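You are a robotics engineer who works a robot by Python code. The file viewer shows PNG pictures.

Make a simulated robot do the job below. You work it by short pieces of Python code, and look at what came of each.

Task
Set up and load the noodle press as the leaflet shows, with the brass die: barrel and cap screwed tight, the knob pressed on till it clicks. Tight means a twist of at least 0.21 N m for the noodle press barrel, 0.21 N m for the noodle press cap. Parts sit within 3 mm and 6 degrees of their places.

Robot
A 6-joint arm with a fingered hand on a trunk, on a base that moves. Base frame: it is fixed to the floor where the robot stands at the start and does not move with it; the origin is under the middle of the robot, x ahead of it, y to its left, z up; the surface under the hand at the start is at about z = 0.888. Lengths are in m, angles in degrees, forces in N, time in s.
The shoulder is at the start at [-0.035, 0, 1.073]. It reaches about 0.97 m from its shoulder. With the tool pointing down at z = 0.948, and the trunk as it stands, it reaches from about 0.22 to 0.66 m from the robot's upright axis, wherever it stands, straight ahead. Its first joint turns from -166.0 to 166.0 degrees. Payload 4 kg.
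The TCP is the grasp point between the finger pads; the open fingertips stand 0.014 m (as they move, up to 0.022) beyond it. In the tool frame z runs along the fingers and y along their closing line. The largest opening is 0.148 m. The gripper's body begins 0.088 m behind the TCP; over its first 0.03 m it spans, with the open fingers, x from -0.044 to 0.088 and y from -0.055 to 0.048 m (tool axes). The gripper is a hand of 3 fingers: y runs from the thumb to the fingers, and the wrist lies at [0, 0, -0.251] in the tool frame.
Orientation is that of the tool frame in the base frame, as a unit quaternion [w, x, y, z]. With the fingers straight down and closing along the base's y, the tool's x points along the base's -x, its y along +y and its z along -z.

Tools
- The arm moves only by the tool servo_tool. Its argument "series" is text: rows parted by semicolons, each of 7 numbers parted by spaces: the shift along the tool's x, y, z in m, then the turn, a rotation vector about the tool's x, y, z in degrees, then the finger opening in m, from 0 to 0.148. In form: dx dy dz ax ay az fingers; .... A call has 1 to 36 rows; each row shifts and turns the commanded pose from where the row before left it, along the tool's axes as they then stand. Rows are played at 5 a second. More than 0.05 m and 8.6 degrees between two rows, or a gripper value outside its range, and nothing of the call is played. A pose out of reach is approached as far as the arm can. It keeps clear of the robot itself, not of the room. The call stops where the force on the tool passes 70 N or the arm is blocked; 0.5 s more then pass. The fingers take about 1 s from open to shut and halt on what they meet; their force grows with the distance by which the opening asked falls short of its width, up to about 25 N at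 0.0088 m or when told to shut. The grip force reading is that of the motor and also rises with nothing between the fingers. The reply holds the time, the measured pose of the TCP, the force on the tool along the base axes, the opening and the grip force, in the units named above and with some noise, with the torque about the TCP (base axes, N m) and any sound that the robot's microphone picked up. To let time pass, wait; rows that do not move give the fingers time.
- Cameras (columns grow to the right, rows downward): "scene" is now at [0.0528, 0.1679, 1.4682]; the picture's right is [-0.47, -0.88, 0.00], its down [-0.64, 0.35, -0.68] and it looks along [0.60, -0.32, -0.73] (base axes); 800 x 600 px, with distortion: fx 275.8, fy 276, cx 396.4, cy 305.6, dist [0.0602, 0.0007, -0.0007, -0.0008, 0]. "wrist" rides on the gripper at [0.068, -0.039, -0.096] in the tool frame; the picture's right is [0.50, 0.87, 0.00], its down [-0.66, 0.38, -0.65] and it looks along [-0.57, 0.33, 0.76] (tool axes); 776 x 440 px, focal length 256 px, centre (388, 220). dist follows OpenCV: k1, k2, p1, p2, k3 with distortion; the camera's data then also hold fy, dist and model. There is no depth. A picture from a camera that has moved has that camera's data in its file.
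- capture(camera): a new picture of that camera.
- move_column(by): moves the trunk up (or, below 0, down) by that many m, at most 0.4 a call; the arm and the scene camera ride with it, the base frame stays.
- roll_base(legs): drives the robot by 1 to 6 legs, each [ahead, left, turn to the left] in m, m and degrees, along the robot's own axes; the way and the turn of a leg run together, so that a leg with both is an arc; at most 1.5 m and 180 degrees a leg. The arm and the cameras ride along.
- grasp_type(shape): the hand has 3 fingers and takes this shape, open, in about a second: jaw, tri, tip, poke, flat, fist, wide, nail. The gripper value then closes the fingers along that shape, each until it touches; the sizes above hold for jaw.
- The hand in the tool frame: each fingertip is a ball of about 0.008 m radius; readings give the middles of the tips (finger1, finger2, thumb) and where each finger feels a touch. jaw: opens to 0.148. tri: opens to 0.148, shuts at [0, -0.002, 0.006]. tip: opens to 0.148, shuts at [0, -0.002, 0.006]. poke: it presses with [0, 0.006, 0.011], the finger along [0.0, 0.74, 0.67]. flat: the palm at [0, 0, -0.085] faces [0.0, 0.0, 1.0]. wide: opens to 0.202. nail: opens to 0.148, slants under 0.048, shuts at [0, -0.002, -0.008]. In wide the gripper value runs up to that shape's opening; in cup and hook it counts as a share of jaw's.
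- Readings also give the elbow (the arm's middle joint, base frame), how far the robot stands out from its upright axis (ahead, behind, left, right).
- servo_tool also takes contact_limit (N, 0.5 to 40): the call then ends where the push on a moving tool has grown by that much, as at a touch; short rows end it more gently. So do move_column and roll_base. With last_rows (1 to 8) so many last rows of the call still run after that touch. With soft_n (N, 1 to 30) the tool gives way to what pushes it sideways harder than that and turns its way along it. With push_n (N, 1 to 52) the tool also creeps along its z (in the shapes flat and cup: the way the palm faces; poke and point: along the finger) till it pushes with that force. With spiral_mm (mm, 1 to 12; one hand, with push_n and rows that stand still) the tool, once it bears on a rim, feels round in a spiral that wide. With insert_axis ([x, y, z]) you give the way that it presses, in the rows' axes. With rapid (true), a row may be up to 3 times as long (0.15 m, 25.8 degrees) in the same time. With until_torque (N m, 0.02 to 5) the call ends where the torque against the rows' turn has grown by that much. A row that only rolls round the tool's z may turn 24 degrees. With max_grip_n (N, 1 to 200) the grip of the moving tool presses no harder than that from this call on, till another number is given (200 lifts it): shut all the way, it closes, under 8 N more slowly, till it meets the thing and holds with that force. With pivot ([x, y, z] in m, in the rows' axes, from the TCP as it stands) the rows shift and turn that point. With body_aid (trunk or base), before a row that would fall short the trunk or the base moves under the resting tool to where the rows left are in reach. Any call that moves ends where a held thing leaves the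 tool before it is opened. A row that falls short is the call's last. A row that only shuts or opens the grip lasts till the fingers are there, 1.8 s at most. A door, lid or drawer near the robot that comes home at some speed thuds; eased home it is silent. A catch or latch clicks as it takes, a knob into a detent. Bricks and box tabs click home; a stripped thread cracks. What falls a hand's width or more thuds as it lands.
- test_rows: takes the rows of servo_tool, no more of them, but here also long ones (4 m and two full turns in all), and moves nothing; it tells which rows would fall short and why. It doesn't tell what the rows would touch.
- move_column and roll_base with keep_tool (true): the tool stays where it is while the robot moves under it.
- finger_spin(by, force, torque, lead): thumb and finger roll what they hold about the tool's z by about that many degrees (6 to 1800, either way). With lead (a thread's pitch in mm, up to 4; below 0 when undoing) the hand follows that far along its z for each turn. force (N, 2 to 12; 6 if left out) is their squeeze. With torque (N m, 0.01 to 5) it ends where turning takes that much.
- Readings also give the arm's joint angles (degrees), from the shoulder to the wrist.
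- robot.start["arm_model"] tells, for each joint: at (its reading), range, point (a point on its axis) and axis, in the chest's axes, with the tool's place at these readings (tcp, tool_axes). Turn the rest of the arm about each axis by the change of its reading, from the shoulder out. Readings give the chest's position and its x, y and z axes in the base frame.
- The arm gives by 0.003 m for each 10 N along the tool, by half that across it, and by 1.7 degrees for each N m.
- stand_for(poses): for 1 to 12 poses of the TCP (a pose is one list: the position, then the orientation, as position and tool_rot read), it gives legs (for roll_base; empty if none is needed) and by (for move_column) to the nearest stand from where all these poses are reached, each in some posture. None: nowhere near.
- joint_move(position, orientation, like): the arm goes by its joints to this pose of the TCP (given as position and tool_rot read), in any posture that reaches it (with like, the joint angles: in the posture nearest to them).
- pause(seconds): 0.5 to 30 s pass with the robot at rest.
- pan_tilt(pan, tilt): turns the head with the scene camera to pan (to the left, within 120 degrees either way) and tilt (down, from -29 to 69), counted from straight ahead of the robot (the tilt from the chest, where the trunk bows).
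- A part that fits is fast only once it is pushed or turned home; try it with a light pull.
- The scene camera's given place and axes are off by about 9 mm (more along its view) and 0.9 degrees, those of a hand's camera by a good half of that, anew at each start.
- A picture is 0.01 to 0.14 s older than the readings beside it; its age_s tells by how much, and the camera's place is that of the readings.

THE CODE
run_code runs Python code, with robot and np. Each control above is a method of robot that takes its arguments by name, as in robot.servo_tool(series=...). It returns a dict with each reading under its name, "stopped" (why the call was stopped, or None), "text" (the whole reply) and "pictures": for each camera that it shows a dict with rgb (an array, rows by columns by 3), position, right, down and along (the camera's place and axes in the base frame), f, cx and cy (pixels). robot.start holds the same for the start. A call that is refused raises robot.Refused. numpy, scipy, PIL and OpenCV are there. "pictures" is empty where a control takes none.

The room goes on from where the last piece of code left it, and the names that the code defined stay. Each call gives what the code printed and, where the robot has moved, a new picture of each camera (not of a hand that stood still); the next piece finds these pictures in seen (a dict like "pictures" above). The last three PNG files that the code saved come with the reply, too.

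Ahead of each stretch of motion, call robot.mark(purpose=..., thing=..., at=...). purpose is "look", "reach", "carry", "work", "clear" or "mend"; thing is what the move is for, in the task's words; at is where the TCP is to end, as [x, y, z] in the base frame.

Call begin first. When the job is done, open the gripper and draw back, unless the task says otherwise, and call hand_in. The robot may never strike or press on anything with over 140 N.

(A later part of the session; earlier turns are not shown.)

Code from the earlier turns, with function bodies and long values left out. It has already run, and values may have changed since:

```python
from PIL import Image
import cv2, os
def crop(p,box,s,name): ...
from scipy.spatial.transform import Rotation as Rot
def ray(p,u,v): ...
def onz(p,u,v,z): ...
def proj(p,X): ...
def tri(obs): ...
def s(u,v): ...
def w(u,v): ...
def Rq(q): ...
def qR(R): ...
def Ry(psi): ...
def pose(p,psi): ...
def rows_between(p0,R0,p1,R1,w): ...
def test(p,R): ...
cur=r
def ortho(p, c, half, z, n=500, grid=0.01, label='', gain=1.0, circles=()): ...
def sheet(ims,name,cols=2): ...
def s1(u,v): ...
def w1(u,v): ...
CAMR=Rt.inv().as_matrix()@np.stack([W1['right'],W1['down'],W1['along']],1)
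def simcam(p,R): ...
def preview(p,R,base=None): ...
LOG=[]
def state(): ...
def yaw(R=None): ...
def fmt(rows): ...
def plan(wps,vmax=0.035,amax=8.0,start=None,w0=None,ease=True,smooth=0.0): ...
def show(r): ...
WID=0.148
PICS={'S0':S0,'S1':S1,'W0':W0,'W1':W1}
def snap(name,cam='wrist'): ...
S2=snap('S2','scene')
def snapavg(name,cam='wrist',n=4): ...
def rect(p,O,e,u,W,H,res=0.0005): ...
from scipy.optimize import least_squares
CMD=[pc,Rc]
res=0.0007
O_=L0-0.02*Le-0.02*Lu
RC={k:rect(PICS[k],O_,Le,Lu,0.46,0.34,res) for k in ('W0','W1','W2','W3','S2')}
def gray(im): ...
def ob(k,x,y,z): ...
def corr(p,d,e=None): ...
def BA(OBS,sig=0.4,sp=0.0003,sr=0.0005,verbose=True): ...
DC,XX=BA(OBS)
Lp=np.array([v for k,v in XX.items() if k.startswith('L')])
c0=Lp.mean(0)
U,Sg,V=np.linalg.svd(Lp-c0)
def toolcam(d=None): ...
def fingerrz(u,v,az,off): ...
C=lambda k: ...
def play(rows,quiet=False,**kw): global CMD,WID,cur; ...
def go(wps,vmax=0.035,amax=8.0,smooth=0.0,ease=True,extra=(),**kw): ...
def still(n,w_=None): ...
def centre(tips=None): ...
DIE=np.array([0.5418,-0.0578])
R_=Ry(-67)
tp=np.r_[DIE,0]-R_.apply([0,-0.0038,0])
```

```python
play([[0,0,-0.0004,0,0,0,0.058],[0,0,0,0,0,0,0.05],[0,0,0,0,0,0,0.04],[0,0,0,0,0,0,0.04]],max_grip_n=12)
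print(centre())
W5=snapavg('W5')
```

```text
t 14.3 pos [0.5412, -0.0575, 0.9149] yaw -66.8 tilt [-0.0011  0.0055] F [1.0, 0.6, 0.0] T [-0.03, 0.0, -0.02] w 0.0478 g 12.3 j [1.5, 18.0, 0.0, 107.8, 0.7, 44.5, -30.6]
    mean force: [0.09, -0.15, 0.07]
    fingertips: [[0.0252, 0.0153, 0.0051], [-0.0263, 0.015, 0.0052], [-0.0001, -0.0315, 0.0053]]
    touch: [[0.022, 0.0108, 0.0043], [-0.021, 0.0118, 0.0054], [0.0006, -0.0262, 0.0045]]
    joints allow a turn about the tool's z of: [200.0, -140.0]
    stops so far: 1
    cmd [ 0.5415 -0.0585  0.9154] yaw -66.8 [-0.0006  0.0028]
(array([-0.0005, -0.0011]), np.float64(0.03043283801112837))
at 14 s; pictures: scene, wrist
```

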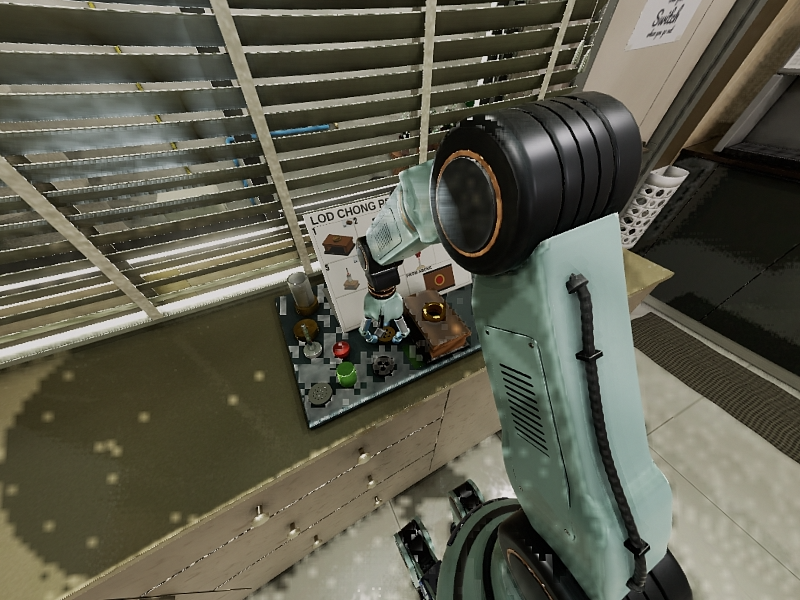

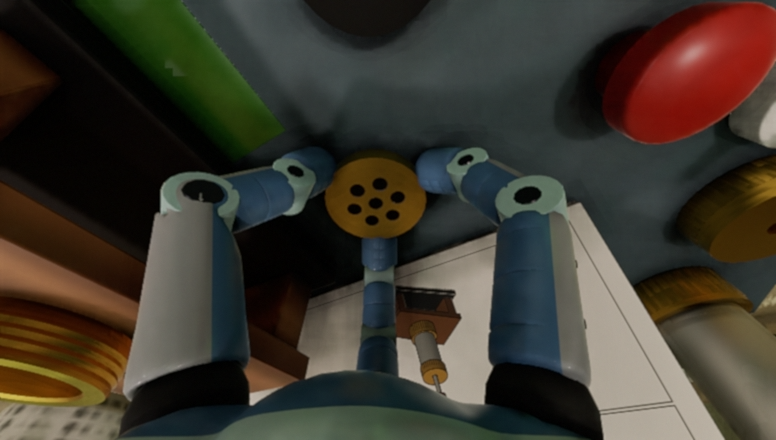

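```python
robot.mark(purpose="carry",thing="brass die",at=[0.4834,-0.166,0.998])
go([((0.5415,-0.0585,0.93),R_,0.04),((0.538,-0.062,1.04),R_,0.04),((0.4834,-0.165,1.045),R_,0.04)],vmax=0.025,smooth=1.0,extra=still(1))
W6=snapavg('W6'); print(centre())
sheet([ortho(C('W6'),(0.4834,-0.166),0.05,0.983,n=700,circles=[(0.4834,-0.166,0.0265),(0.4834,-0.166,0.019)])],'a.png',1)
```

```text
t 17.1 pos [0.4842, -0.164, 1.0448] yaw -67.2 tilt [ 0.0017 -0.0011] F [-0.6, 0.2, -0.7] T [0.0, -0.02, 0.0] w 0.048 g 11.7 j [17.6, 4.3, 0.0, 105.1, 3.4, 61.4, -47.4]
    fingertips: [[0.0257, 0.0138, 0.0045], [-0.0263, 0.015, 0.0052], [0.0001, -0.0319, 0.0044]]
    touch: [[0.0203, 0.0106, 0.0051], [-0.0208, 0.0111, 0.0053], [-0.0003, -0.0261, 0.0049]]
    joints allow a turn about the tool's z of: [220.0, -120.0]
    stops so far: 1
    cmd [ 0.4834 -0.165   1.045 ] yaw -67.0 [ 0. -0.]
(array([-0.0007, -0.0015]), np.float64(0.030458843782357435))
at 17 s; pictures: scene, wrist, a.png
```

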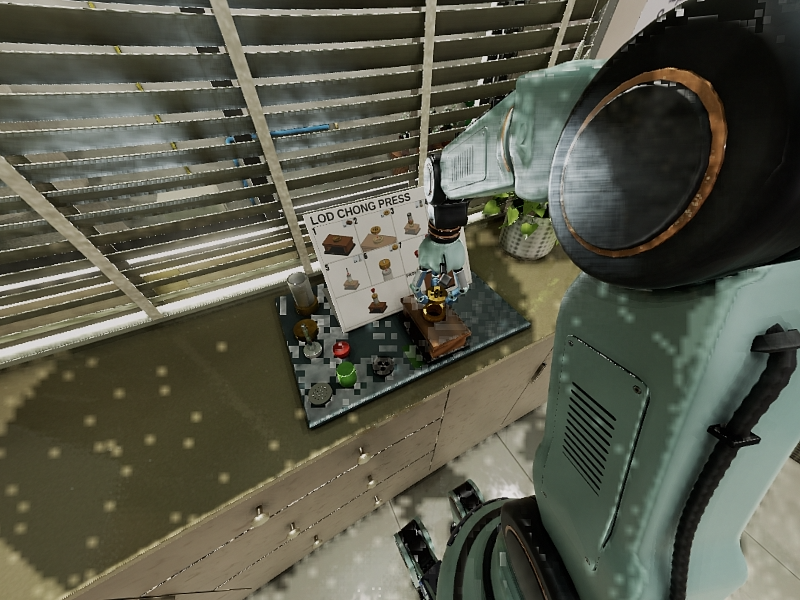

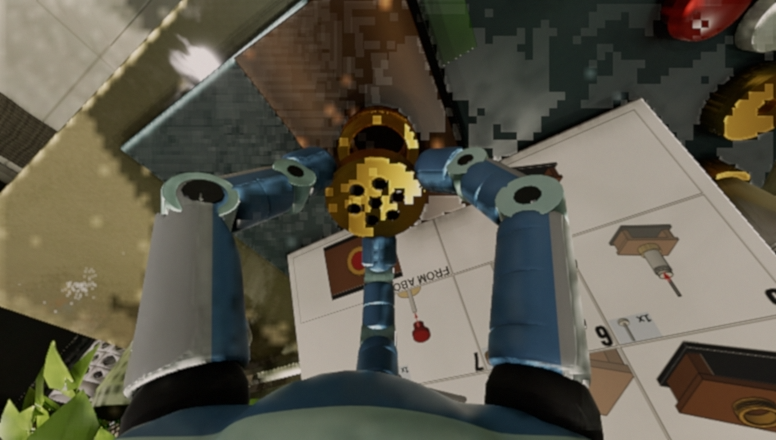

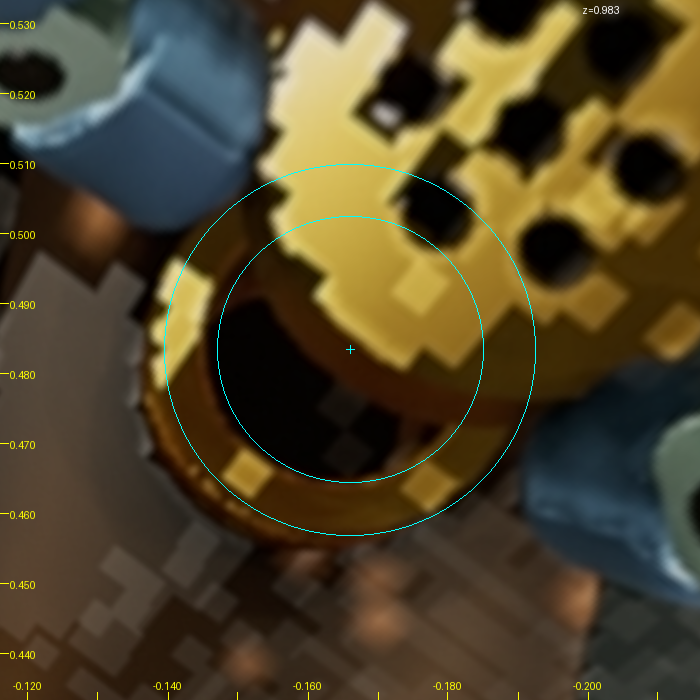

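```python
ims=[]
for i in range(3):
    p_=snap('tmp'); ims.append(Image.fromarray(p_['rgb']).crop((300,80,460,250)).resize((480,510),Image.BICUBIC))
sheet(ims,'a.png',3)
def match_leaf(views,ref='W2',thr=0.88):
    global RC
    RC={k:rect(C(k),LO,LE,LU,0.46,0.34,res) for k in views}
    G={k:gray(v[0]) for k,v in RC.items()}
    out={}
    for i,(u,v) in enumerate(FE):
        h=15; T=G[ref][v-h:v+h+1,u-h:u+h+1]
        o={ref:RC[ref][1][v,u].astype(float)}
        for k in views:
            if k==ref: continue
            s_=7; u0,v0=max(u-h-s_,0),max(v-h-s_,0)
            A=G[k][v0:v+h+s_+1,u0:u+h+s_+1]; m=cv2.matchTemplate(A,T,cv2.TM_CCOEFF_NORMED)
            _,mx,_,(a,b)=cv2.minMaxLoc(m)
            if mx>thr and 0<a<m.shape[1]-1 and 0<b<m.shape[0]-1:
                da=0.5*(m[b,a-1]-m[b,a+1])/(m[b,a-1]-2*m[b,a]+m[b,a+1]); db=0.5*(m[b-1,a]-m[b+1,a])/(m[b-1,a]-2*m[b,a]+m[b+1,a])
                uu,vv=u0+a+da+h,v0+b+db+h
                o[k]=np.array([cv2.getRectSubPix(RC[k][1][...,j].copy(),(1,1),(float(uu),float(vv)))[0,0] for j in (0,1)],float)
        if len(o)>1: out['L%d'%i]=o
    return out
good=Lp[np.abs((Lp-c0)@V[2])<0.02]; c0=good.mean(0); V=np.linalg.svd(good-c0)[2]; LN=V[2]*np.sign(V[2][2]); print(c0,LN,((good-c0)@LN*1000).round(1))
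LE=np.cross([0,0,1],LN); LE/=np.linalg.norm(LE); LE*=-np.sign(LE[1]); LU=np.cross(LN,LE); LU*=np.sign(LU[2])
LO=O_-LN*((O_-c0)@LN)
sheet([Image.fromarray(rect(C(k),LO,LE,LU,0.46,0.34,res)[0]) for k in ('W2','W3','W4','W6')],'b.png')
```

```text
[ 0.6467 -0.1686  1.0016] [-0.8525  0.1033  0.5124] [-1.  -0.9 -1.1  1.3 -1.5  1.2  0.8  0.8  0.2  1.7 -0.2  0.3  0.7 -0.1
  1.2 -0.2 -0.1  0.6  0.6  1.1  1.2 -5.4 -0.2 -1.   0. ]
at 17 s; pictures: a.png, b.png
```

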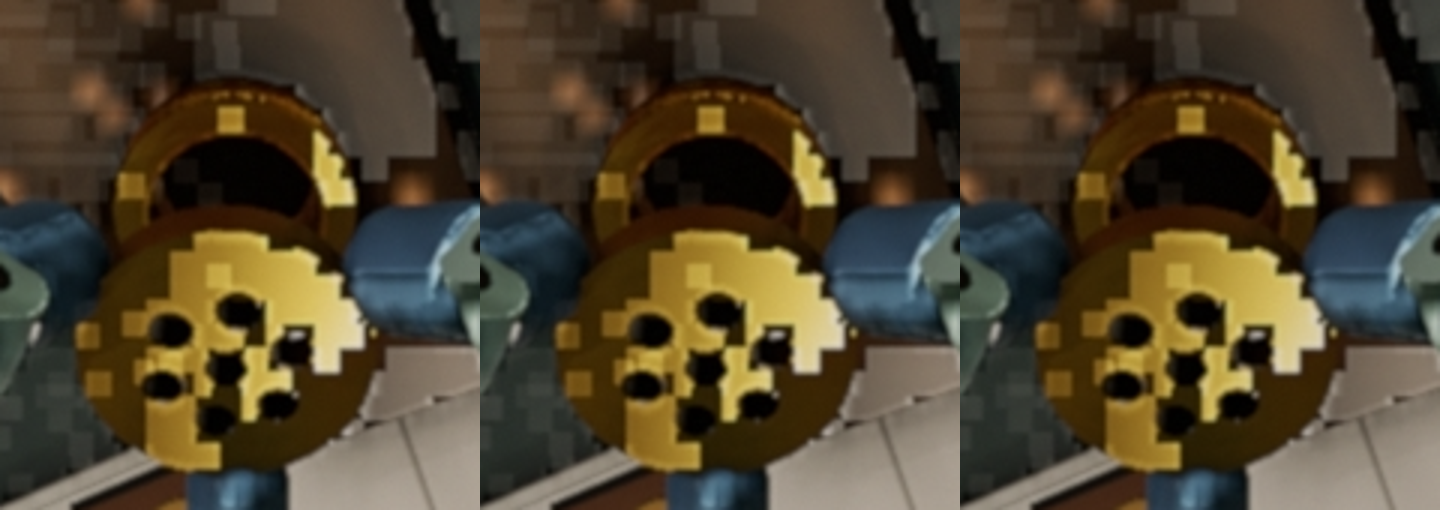

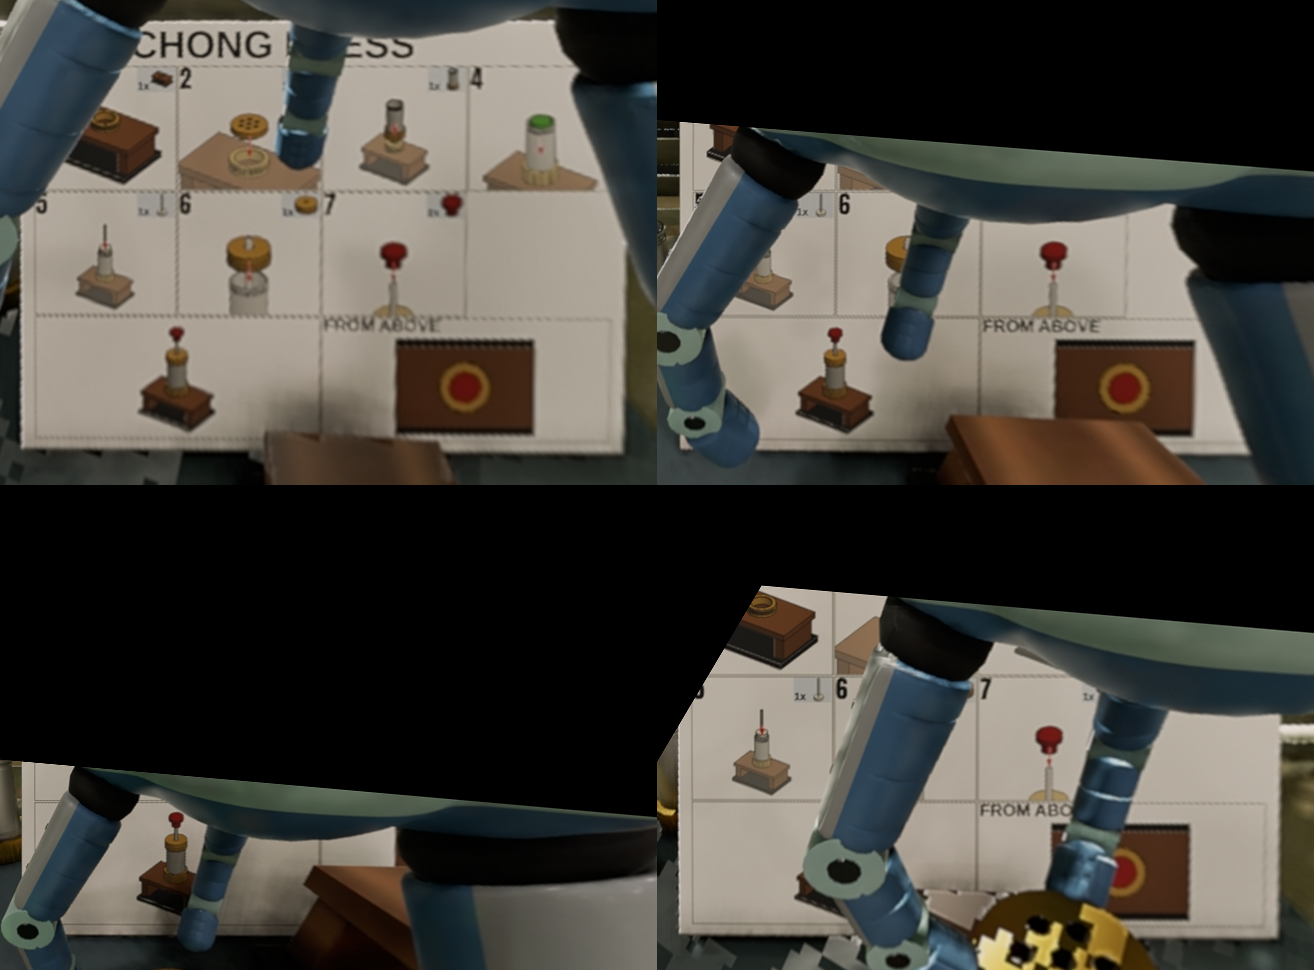

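```python
FE=[(176,335),(176,362),(150,398),(200,410),(176,418),(105,240),(105,262),(90,290),(120,292),(249,250),(249,290),(393,255),(393,300),(452,205),(305,205),(465,387),(400,345),(530,345),(530,430),(394,112),(394,140),(375,165),(412,165),(345,325),(385,325),(425,325),(185,203),(330,203),(186,80),(160,80),(140,140),(110,175),(105,120),(158,205),(448,80),(476,80),(200,45),(250,45),(390,45),(249,160),(249,125),(37,316),(37,436),(320,316),(42,203),(177,316),(610,320),(610,440),(540,125),(540,175)]
LOBS=match_leaf(['W0','W1','W2','W3','W4','W5','W6'])
print(len(LOBS),{k:sum(k in o for o in LOBS.values()) for k in ['W0','W1','W2','W3','W4','W5','W6']})
def holes(p,c,z,n=400,half=0.02,thr=0.5):
    im=np.array(ortho(p,c,half,z,n=n,grid=0)).astype(float)[...,0]
    m=(im<thr*np.median(im)).astype(np.uint8); k,lab,st,ce=cv2.connectedComponentsWithStats(m)
    out=[(c[0]+half-(ce[i][1]+.5)*2*half/n,c[1]+half-(ce[i][0]+.5)*2*half/n,z) for i in range(1,k) if 1500<st[i,4]<6000]
    return np.array(out)
H={k:holes(C(k),(0.542,-0.0578),0.908) for k in('W2','W3','W4','W5')}
for k,h in H.items(): print(k,len(h),h.mean(0),np.sort(np.linalg.norm(h-h.mean(0),axis=1)))
def edgepts(p,c,z,r0,angs,win=0.003,sign=None,ch=None):
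    # radial edge search in the plane z; returns pixel points
    out=[]
    img=p['rgb'].astype(np.float32); g=img.mean(2) if ch is None else img@np.array(ch,np.float32)
    rr=np.arange(r0-win,r0+win,0.00005)
    for a in np.radians(angs):
        acc=0
        for da in np.radians([-2,0,2]):
            X=np.stack([c[0]+rr*np.cos(a+da),c[1]+rr*np.sin(a+da),0*rr+z],1); uv=proj(p,X).astype(np.float32)-0.5
            acc=acc+cv2.remap(g,uv[None,:,0],uv[None,:,1],cv2.INTER_CUBIC)[0]
        from scipy.ndimage import gaussian_filter1d
        d=gaussian_filter1d(acc,7,order=1); d=np.abs(d) if sign is None else sign*d
        i=np.argmax(d)
        if 3<i<len(rr)-4: out.append(proj(p,[c[0]+rr[i]*np.cos(a),c[1]+rr[i]*np.sin(a),z])[0])
    return np.array(out)
NK=(0.4834,-0.166)
sheet([ortho(C(k),NK,0.04,0.983,n=450,circles=[(*NK,0.0265),(*NK,0.019)],label=k,gain=1.3) for k in ('W1','W2','W3','W4','W5','W6')],'a.png',3)
```

```text
38 {'W0': 26, 'W1': 28, 'W2': 38, 'W3': 18, 'W4': 3, 'W5': 4, 'W6': 24}
W2 8 [ 0.5436 -0.059   0.908 ] [0.0032 0.0084 0.0101 0.0102 0.0134 0.0139 0.0153 0.0222]
W3 7 [ 0.5411 -0.0579  0.908 ] [0.     0.0116 0.0116 0.0116 0.0116 0.0116 0.0116]
W4 7 [ 0.5424 -0.0575  0.908 ] [0.     0.0116 0.0116 0.0116 0.0116 0.0117 0.0117]
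W5 7 [ 0.5409 -0.0577  0.908 ] [0.     0.0115 0.0116 0.0116 0.0116 0.0116 0.0116]
at 17 s; pictures: a.png
```

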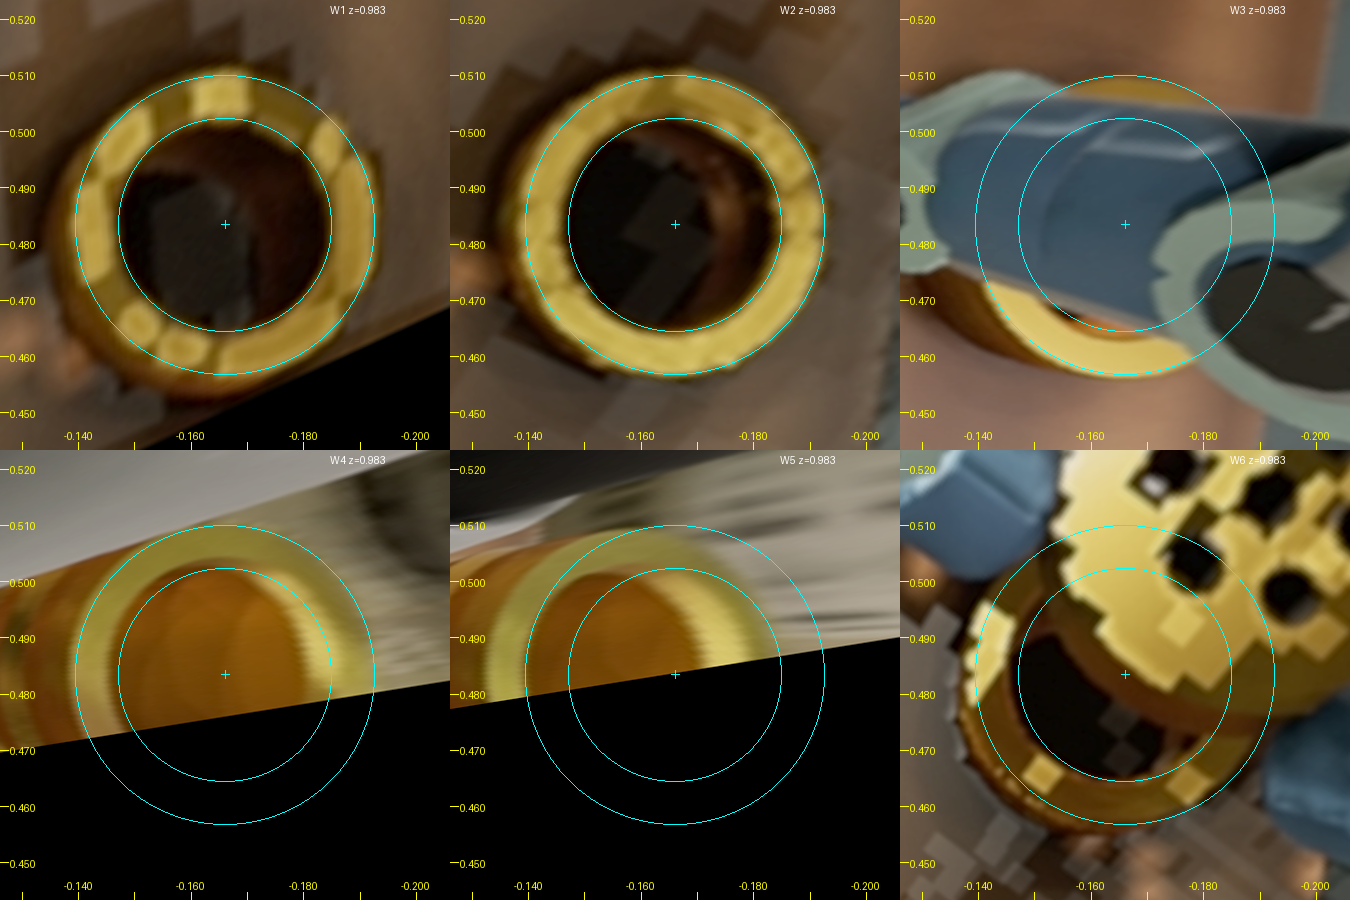

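```python
def circfit(p,uv,z,r=None):
    X=np.array([onz(p,u,v,z)[:2] for u,v in uv])
    f=lambda x:(np.linalg.norm(X-x[:2],axis=1)-(x[2] if r is None else r))/0.0003
    s_=least_squares(f,np.r_[X.mean(0),0.02],loss='cauchy',x_scale=0.001); return s_.x,np.median(np.abs(s_.fun))*0.3
def circ(k,c,z,r0,angs,sign=None,win=0.003,r=None,ch=None):
    p=C(k); uv=edgepts(p,c,z,r0,angs,win,sign,ch); X=np.array([onz(p,u,v,z)[:2] for u,v in uv])
    f=lambda x:(np.linalg.norm(X-x[:2],axis=1)-(x[2] if r is None else r))/0.0003
    s_=least_squares(f,np.r_[c[0],c[1],r0],loss='cauchy',x_scale=0.001); return s_.x,round(np.median(np.abs(s_.fun))*0.3,2),len(uv)
z=0.9825
print('W2 in',circ('W2',NK,z,0.019,range(0,360,6),1)); print('W2 out',circ('W2',NK,z,0.027,range(0,360,6),-1))
print('W1 in',circ('W1',NK,z,0.019,range(0,360,6),1))
print('W6 in',circ('W6',NK,z,0.0195,range(65,225,4),1)); print('W6 in',circ('W6',NK,z,0.0195,range(65,225,4),1,r=0.0193))
print('W3 out',circ('W3',NK,z,0.027,list(range(130,200,4))+list(range(-30,10,4)),-1,ch=(0.5,0.5,-0.6)))
uvc=proj(C('W5'),H['W5'].mean(0))[0]; print(uvc)
o,d=ray(toolcam(),*uvc); print('die in tool',o+d*(0.007-o[2])/d[2])
print('die now',onz(C('W6'),*uvc,W6['position'][2]-0.0958-0.007),W6['position'])
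```

```text
W2 in (array([ 0.4834, -0.1653,  0.0196]), np.float64(0.16), 60)
W2 out (array([ 0.4837, -0.1654,  0.0271]), np.float64(0.09), 60)
W1 in (array([ 0.4832, -0.1657,  0.0193]), np.float64(0.26), 60)
W6 in (array([ 0.4845, -0.1646,  0.0197]), np.float64(0.14), 40)
W6 in (array([ 0.4841, -0.1645,  0.0195]), np.float64(0.19), 40)
W3 out (array([ 0.4829, -0.166 ,  0.0268]), np.float64(0.07), 28)
[375.7298 203.4197]
die in tool [-0.0006 -0.0008  0.007 ]
die now [ 0.4834 -0.1642  1.0385] [ 0.4212 -0.1157  1.1413]
at 17 s; pictures: none, as the robot has not moved
```

```python
xy=(0.4842,-0.1655)
go([((*xy,1.004),R_,0.04)],vmax=0.02)
go([((*xy,0.993),R_,0.04)],vmax=0.002,ease=False,contact_limit=2.0)
W7=snapavg('W7')
crop(W7,(290,110,470,270),5,'a.png')
zt=W7['position'][2]-0.0958-0.007
print('die',onz(C('W7'),*uvc,zt))
sheet([ortho(C('W7'),NK,0.04,0.9825,n=600,circles=[(0.4836,-0.1653,0.027)],gain=1.4),ortho(C('W7'),NK,0.04,0.9905,n=600,circles=[(0.4836,-0.1653,0.0253)],gain=1.4)],'b.png')
```

```text
t 18.4 pos [0.4845, -0.1636, 1.0035] yaw -67.3 tilt [0. 0.] F [0.3, 0.1, -0.6] T [0.0, 0.02, 0.0] w 0.048 g 11.6 j [17.3, 7.0, 0.0, 108.6, 3.5, 55.1, -47.4]
    fingertips: [[0.0257, 0.0138, 0.0045], [-0.0263, 0.015, 0.0052], [0.0001, -0.0319, 0.0044]]
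    touch: [[0.0217, 0.0111, 0.0055], [-0.0215, 0.0118, 0.0051], [-0.0009, -0.0261, 0.0046]]
    joints allow a turn about the tool's z of: [220.0, -120.0]
    stops so far: 1
    cmd [ 0.4842 -0.1655  1.004 ] yaw -67.0 [-0.  0.]
t 19.9 pos [0.4852, -0.164, 0.9989] yaw -67.3 tilt [0. 0.] F [-0.7, 0.8, 0.4] T [0.0, -0.01, 0.05] w 0.0482 g 12.0 j [17.2, 7.4, 0.0, 109.0, 3.5, 54.4, -47.4]
    fingertips: [[0.0253, 0.0136, 0.005], [-0.0257, 0.0137, 0.005], [0.0001, -0.0319, 0.0044]]
    touch: [[0.0206, 0.0107, 0.0049], [-0.0211, 0.0114, 0.0048], [0.0, -0.026, 0.0047]]
    joints allow a turn about the tool's z of: [220.0, -120.0]
    stops so far: 1
    stopped in row 5: the force on the tool changed by as much as was asked; the commanded pose now lies on the row's line, as far along as the tool got
    cmd [ 0.4852 -0.164   0.9989] yaw -67.3 [0. 0.]
die [ 0.4845 -0.1647  0.992 ]
at 20 s; pictures: scene, wrist, a.png, b.png
```

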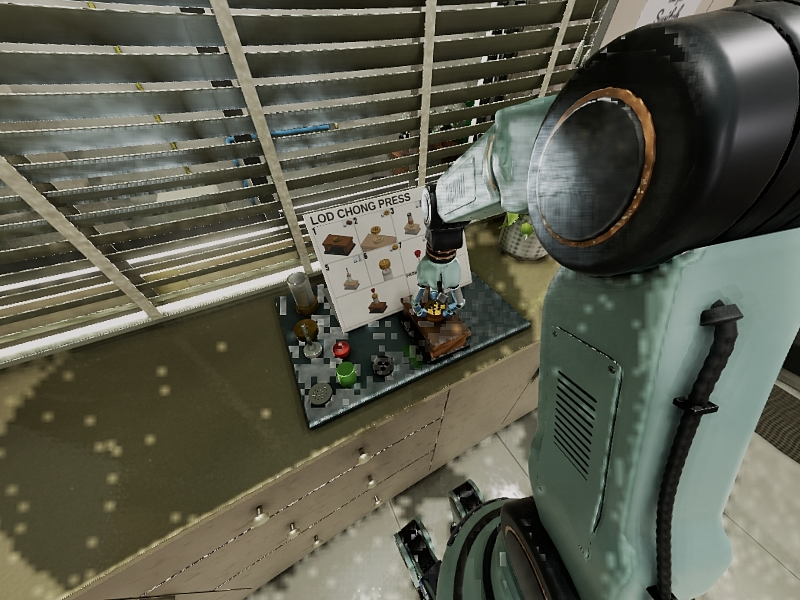

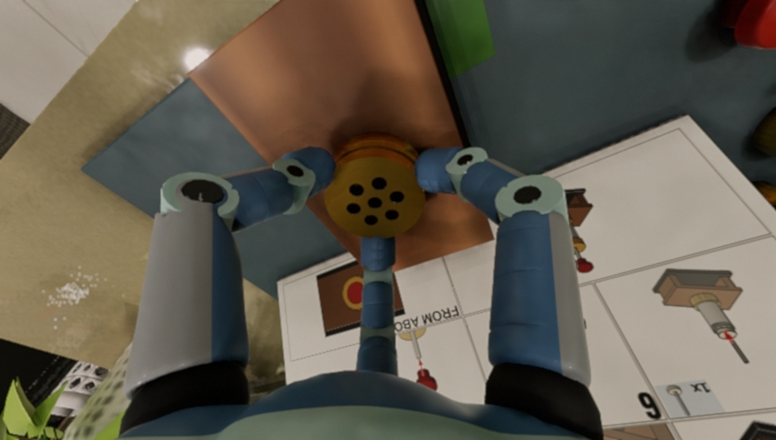

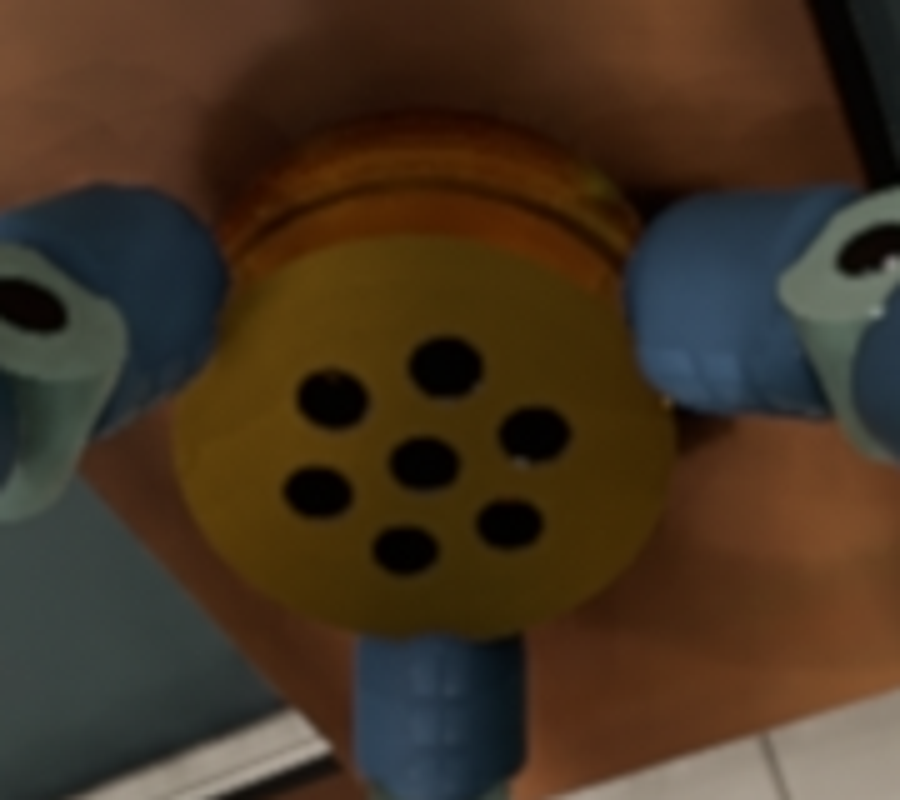

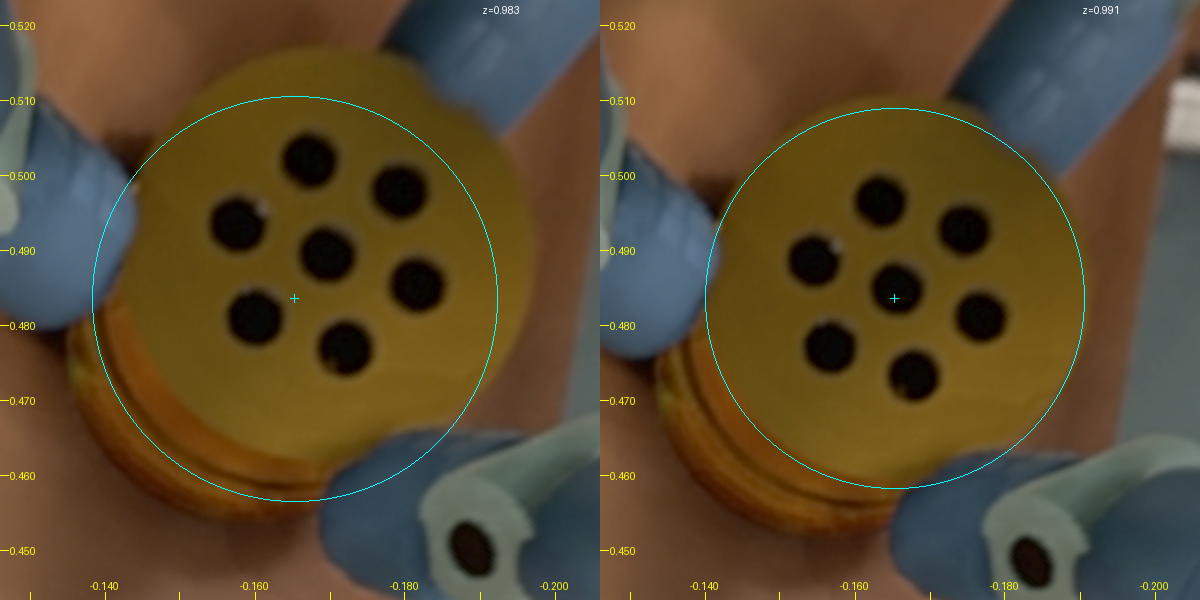

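```python
crop(PICS['W3'],(560,0,776,330),4,'a.png')
crop(PICS['S2'],(270,200,370,380),7,'b.png')
crop(PICS['W1'],(300,140,420,290),7,'c.png')
def Lpt(u,v): return LO+u*res*LE+(0.34-v*res)*LU
print('leaflet BL',Lpt(21,449),'TL',Lpt(23,20),'BR',Lpt(625,452),'TR',Lpt(625,20))
```

```text
leaflet BL [0.6109 0.0275 0.9025] TL [0.7635 0.0076 1.1604] BR [ 0.559  -0.3921  0.9007] TR [ 0.7128 -0.4108  1.1604]
at 20 s; pictures: a.png, b.png, c.png
```

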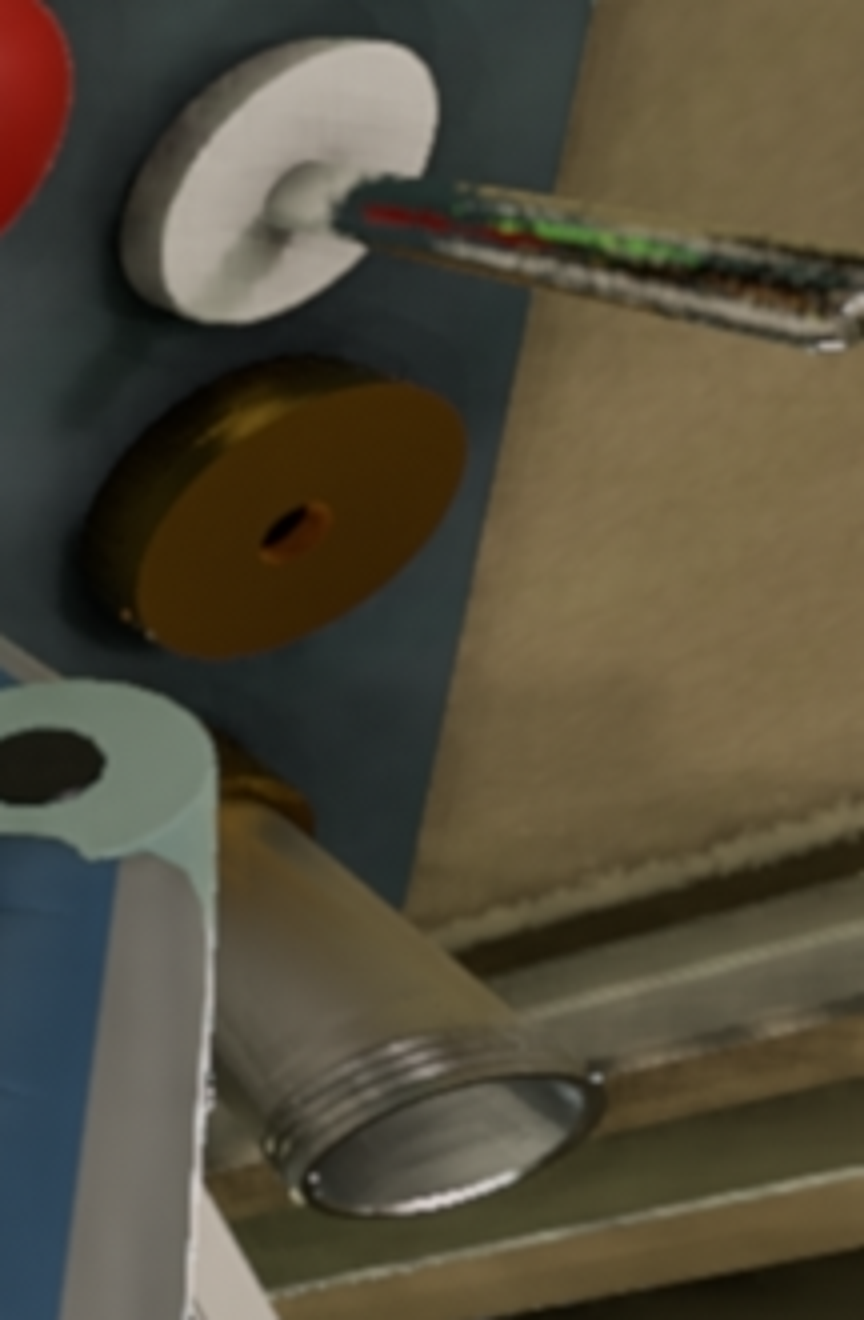

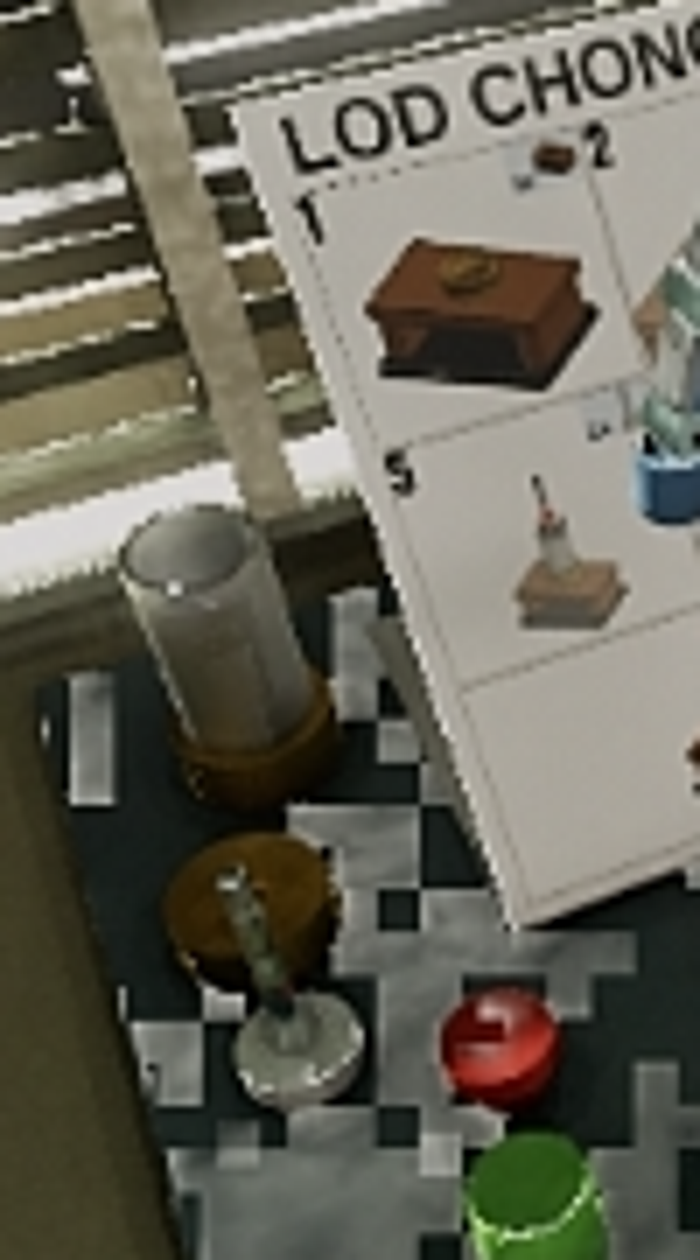

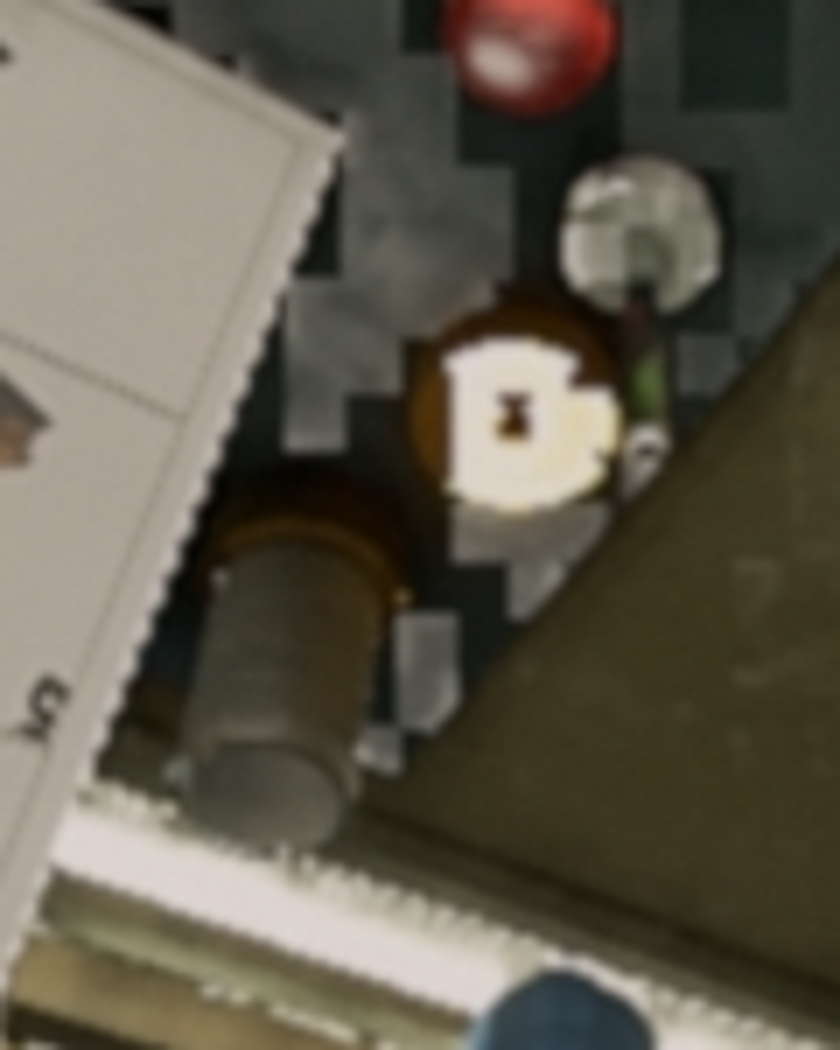

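```python
w3=lambda u,v:(C('W3'),560+u/4,v/4)
w1c=lambda u,v:(C('W1'),300+u/7,140+v/7)
w0c=lambda u,v:(C('W0'),u/2.5,v/2.5)
w1b=lambda u,v:(C('W1'),150+u/3.5,v/3.5)
print('barrel top',*tri([w3(449,1146),w1c(264,795),w0c(718,684)]))
print('cap hole',*tri([w3(297,533),w1c(514,418),(C('W4'),749,207)]))
print('rod top',*tri([w3(862,312),w1c(645,452),(C('W2'),629,80)]))
print('plunger disc',*tri([w3(299,182),w1c(640,238),(C('W2'),572,62)]))
print('knob',*tri([(C('W3'),543,34),w1c(530,45),(C('W2'),525,39),(C('W4'),650,64)]))
print('dough',*tri([w1b(892,408),w0c(878,404)]),onz(*w1b(892,408),0.945))
print('mat far corner',onz(*w1c(372,800),0.9),' counter back',onz(*w3(600,900),0.89),onz(*w3(850,820),0.89))
B=tri([w3(449,1146),w1c(264,795),w0c(718,684)])[0]
sheet([ortho(C(k),B[:2],0.05,B[2],n=450,label=k,gain=1.3) for k in ('W0','W1','W3')]+[ortho(C(k),B[:2],0.05,0.925,n=450,label=k,gain=1.6) for k in ('W1','W4','W5')],'a.png',3)
```

```text
barrel top [0.7527 0.0652 1.0073] [[-0.1, -0.4], [-0.1, -0.3], [-0.1, 0.4]]
cap hole [0.6675 0.1    0.9197] [[-0.7, -1.1], [-0.2, 0.4], [0.8, 0.2]]
rod top [0.606  0.1127 0.9983] [[5.2, -2.0], [0.3, -0.9], [-1.3, 2.5]]
plunger disc [0.6018 0.1097 0.9126] [[-1.3, 0.1], [-0.1, 0.4], [0.4, -0.6]]
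knob [0.5542 0.0579 0.9244] [[1.8, 0.3], [0.2, -1.6], [0.4, 0.9], [-0.1, 2.4]]
dough [0.4897 0.0806 0.9308] [[0.4, 0.4], [-0.3, -0.3]] [0.4855 0.077  0.945 ]
mat far corner [0.8616 0.1245 0.9   ]  counter back [0.8876 0.1806 0.89  ] [0.8904 0.2367 0.89  ]
at 20 s; pictures: a.png
```

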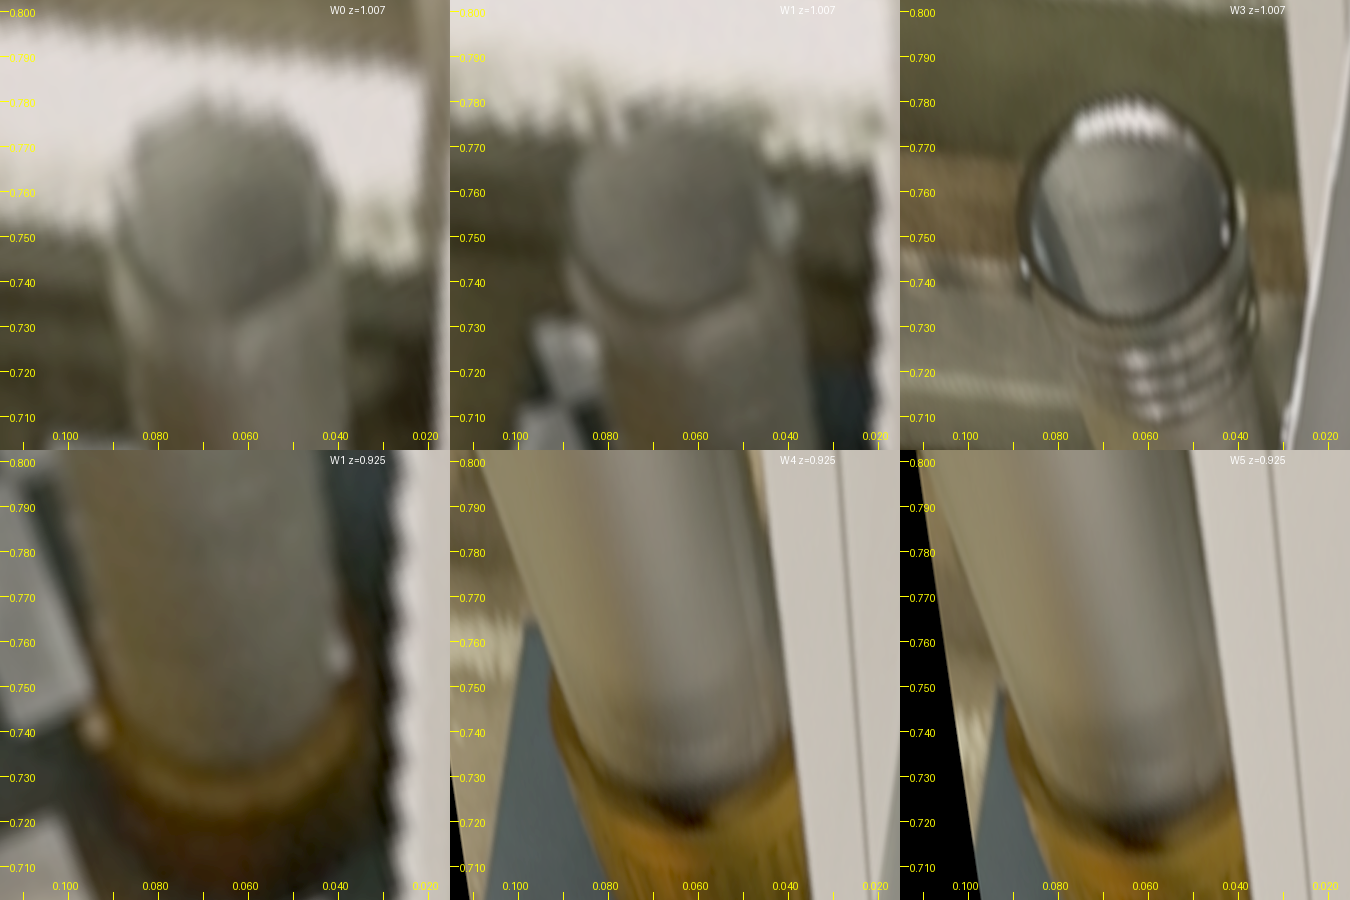

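```python
def test(p,R,w_=0.08):
    r=robot.test_rows(series=rows_between(CMD[0],CMD[1],p,R,w_)); print(np.array(p),r['text'].split('\nfingertips')[0])
BAR=np.array([0.7545,0.0648])
def lean(R,deg,az=6):  # fingers lean toward azimuth az
    a=np.radians(az); return Rot.from_rotvec(-deg*np.array([-np.sin(a),np.cos(a),0]),degrees=True)*R
print(lean(Ry(-80),5).apply([0,0,1]))
for z in (0.97,0.985,1.0,1.015,1.03,1.06): test((*BAR,z),Ry(-80))
for z,l in ((1.03,3),(1.06,5),(1.1,8)): test((*BAR,z),lean(Ry(-80),l))
print('foot',onz(S2,270+372/7,200+622/7,0.9),onz(S2,270+480/7,200+860/7,0.9),onz(S2,270+515/7,200+930/7,0.9))
print(cur['chest position'],cur['trunk travel left (down, up)'])
crop(PICS['S0'],(295,230,365,310),12,'a.png'); crop(PICS['S1'],(285,255,365,345),11,'b.png')
```

```text
[ 0.0867  0.0091 -0.9962]
[0.7545 0.0648 0.97  ] every row is in reach
[0.7545 0.0648 0.985 ] every row is in reach
[0.7545 0.0648 1.    ] every row is in reach
[0.7545 0.0648 1.015 ] every row is in reach
[0.7545 0.0648 1.03  ] every row is in reach
[0.7545 0.0648 1.06  ] would fall short: row 1 (row 1: the arm is stretched; short by 0.003 m and 0.0 degrees; the last pose is in reach with the trunk moved by 0.05 m; with body_aid the robot looks for a place from which the rows are in reach)
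[0.7545 0.0648 1.03  ] every row is in reach
[0.7545 0.0648 1.06  ] every row is in reach
[0.7545 0.0648 1.1   ] every row is in reach
foot [0.7934 0.0041 0.9   ] [0.6484 0.0236 0.9   ] [0.6109 0.0275 0.9   ]
[0.0395, 0.0011, 1.078] [-0.225, 0.092]
at 20 s; pictures: scene, wrist, a.png, b.png
```

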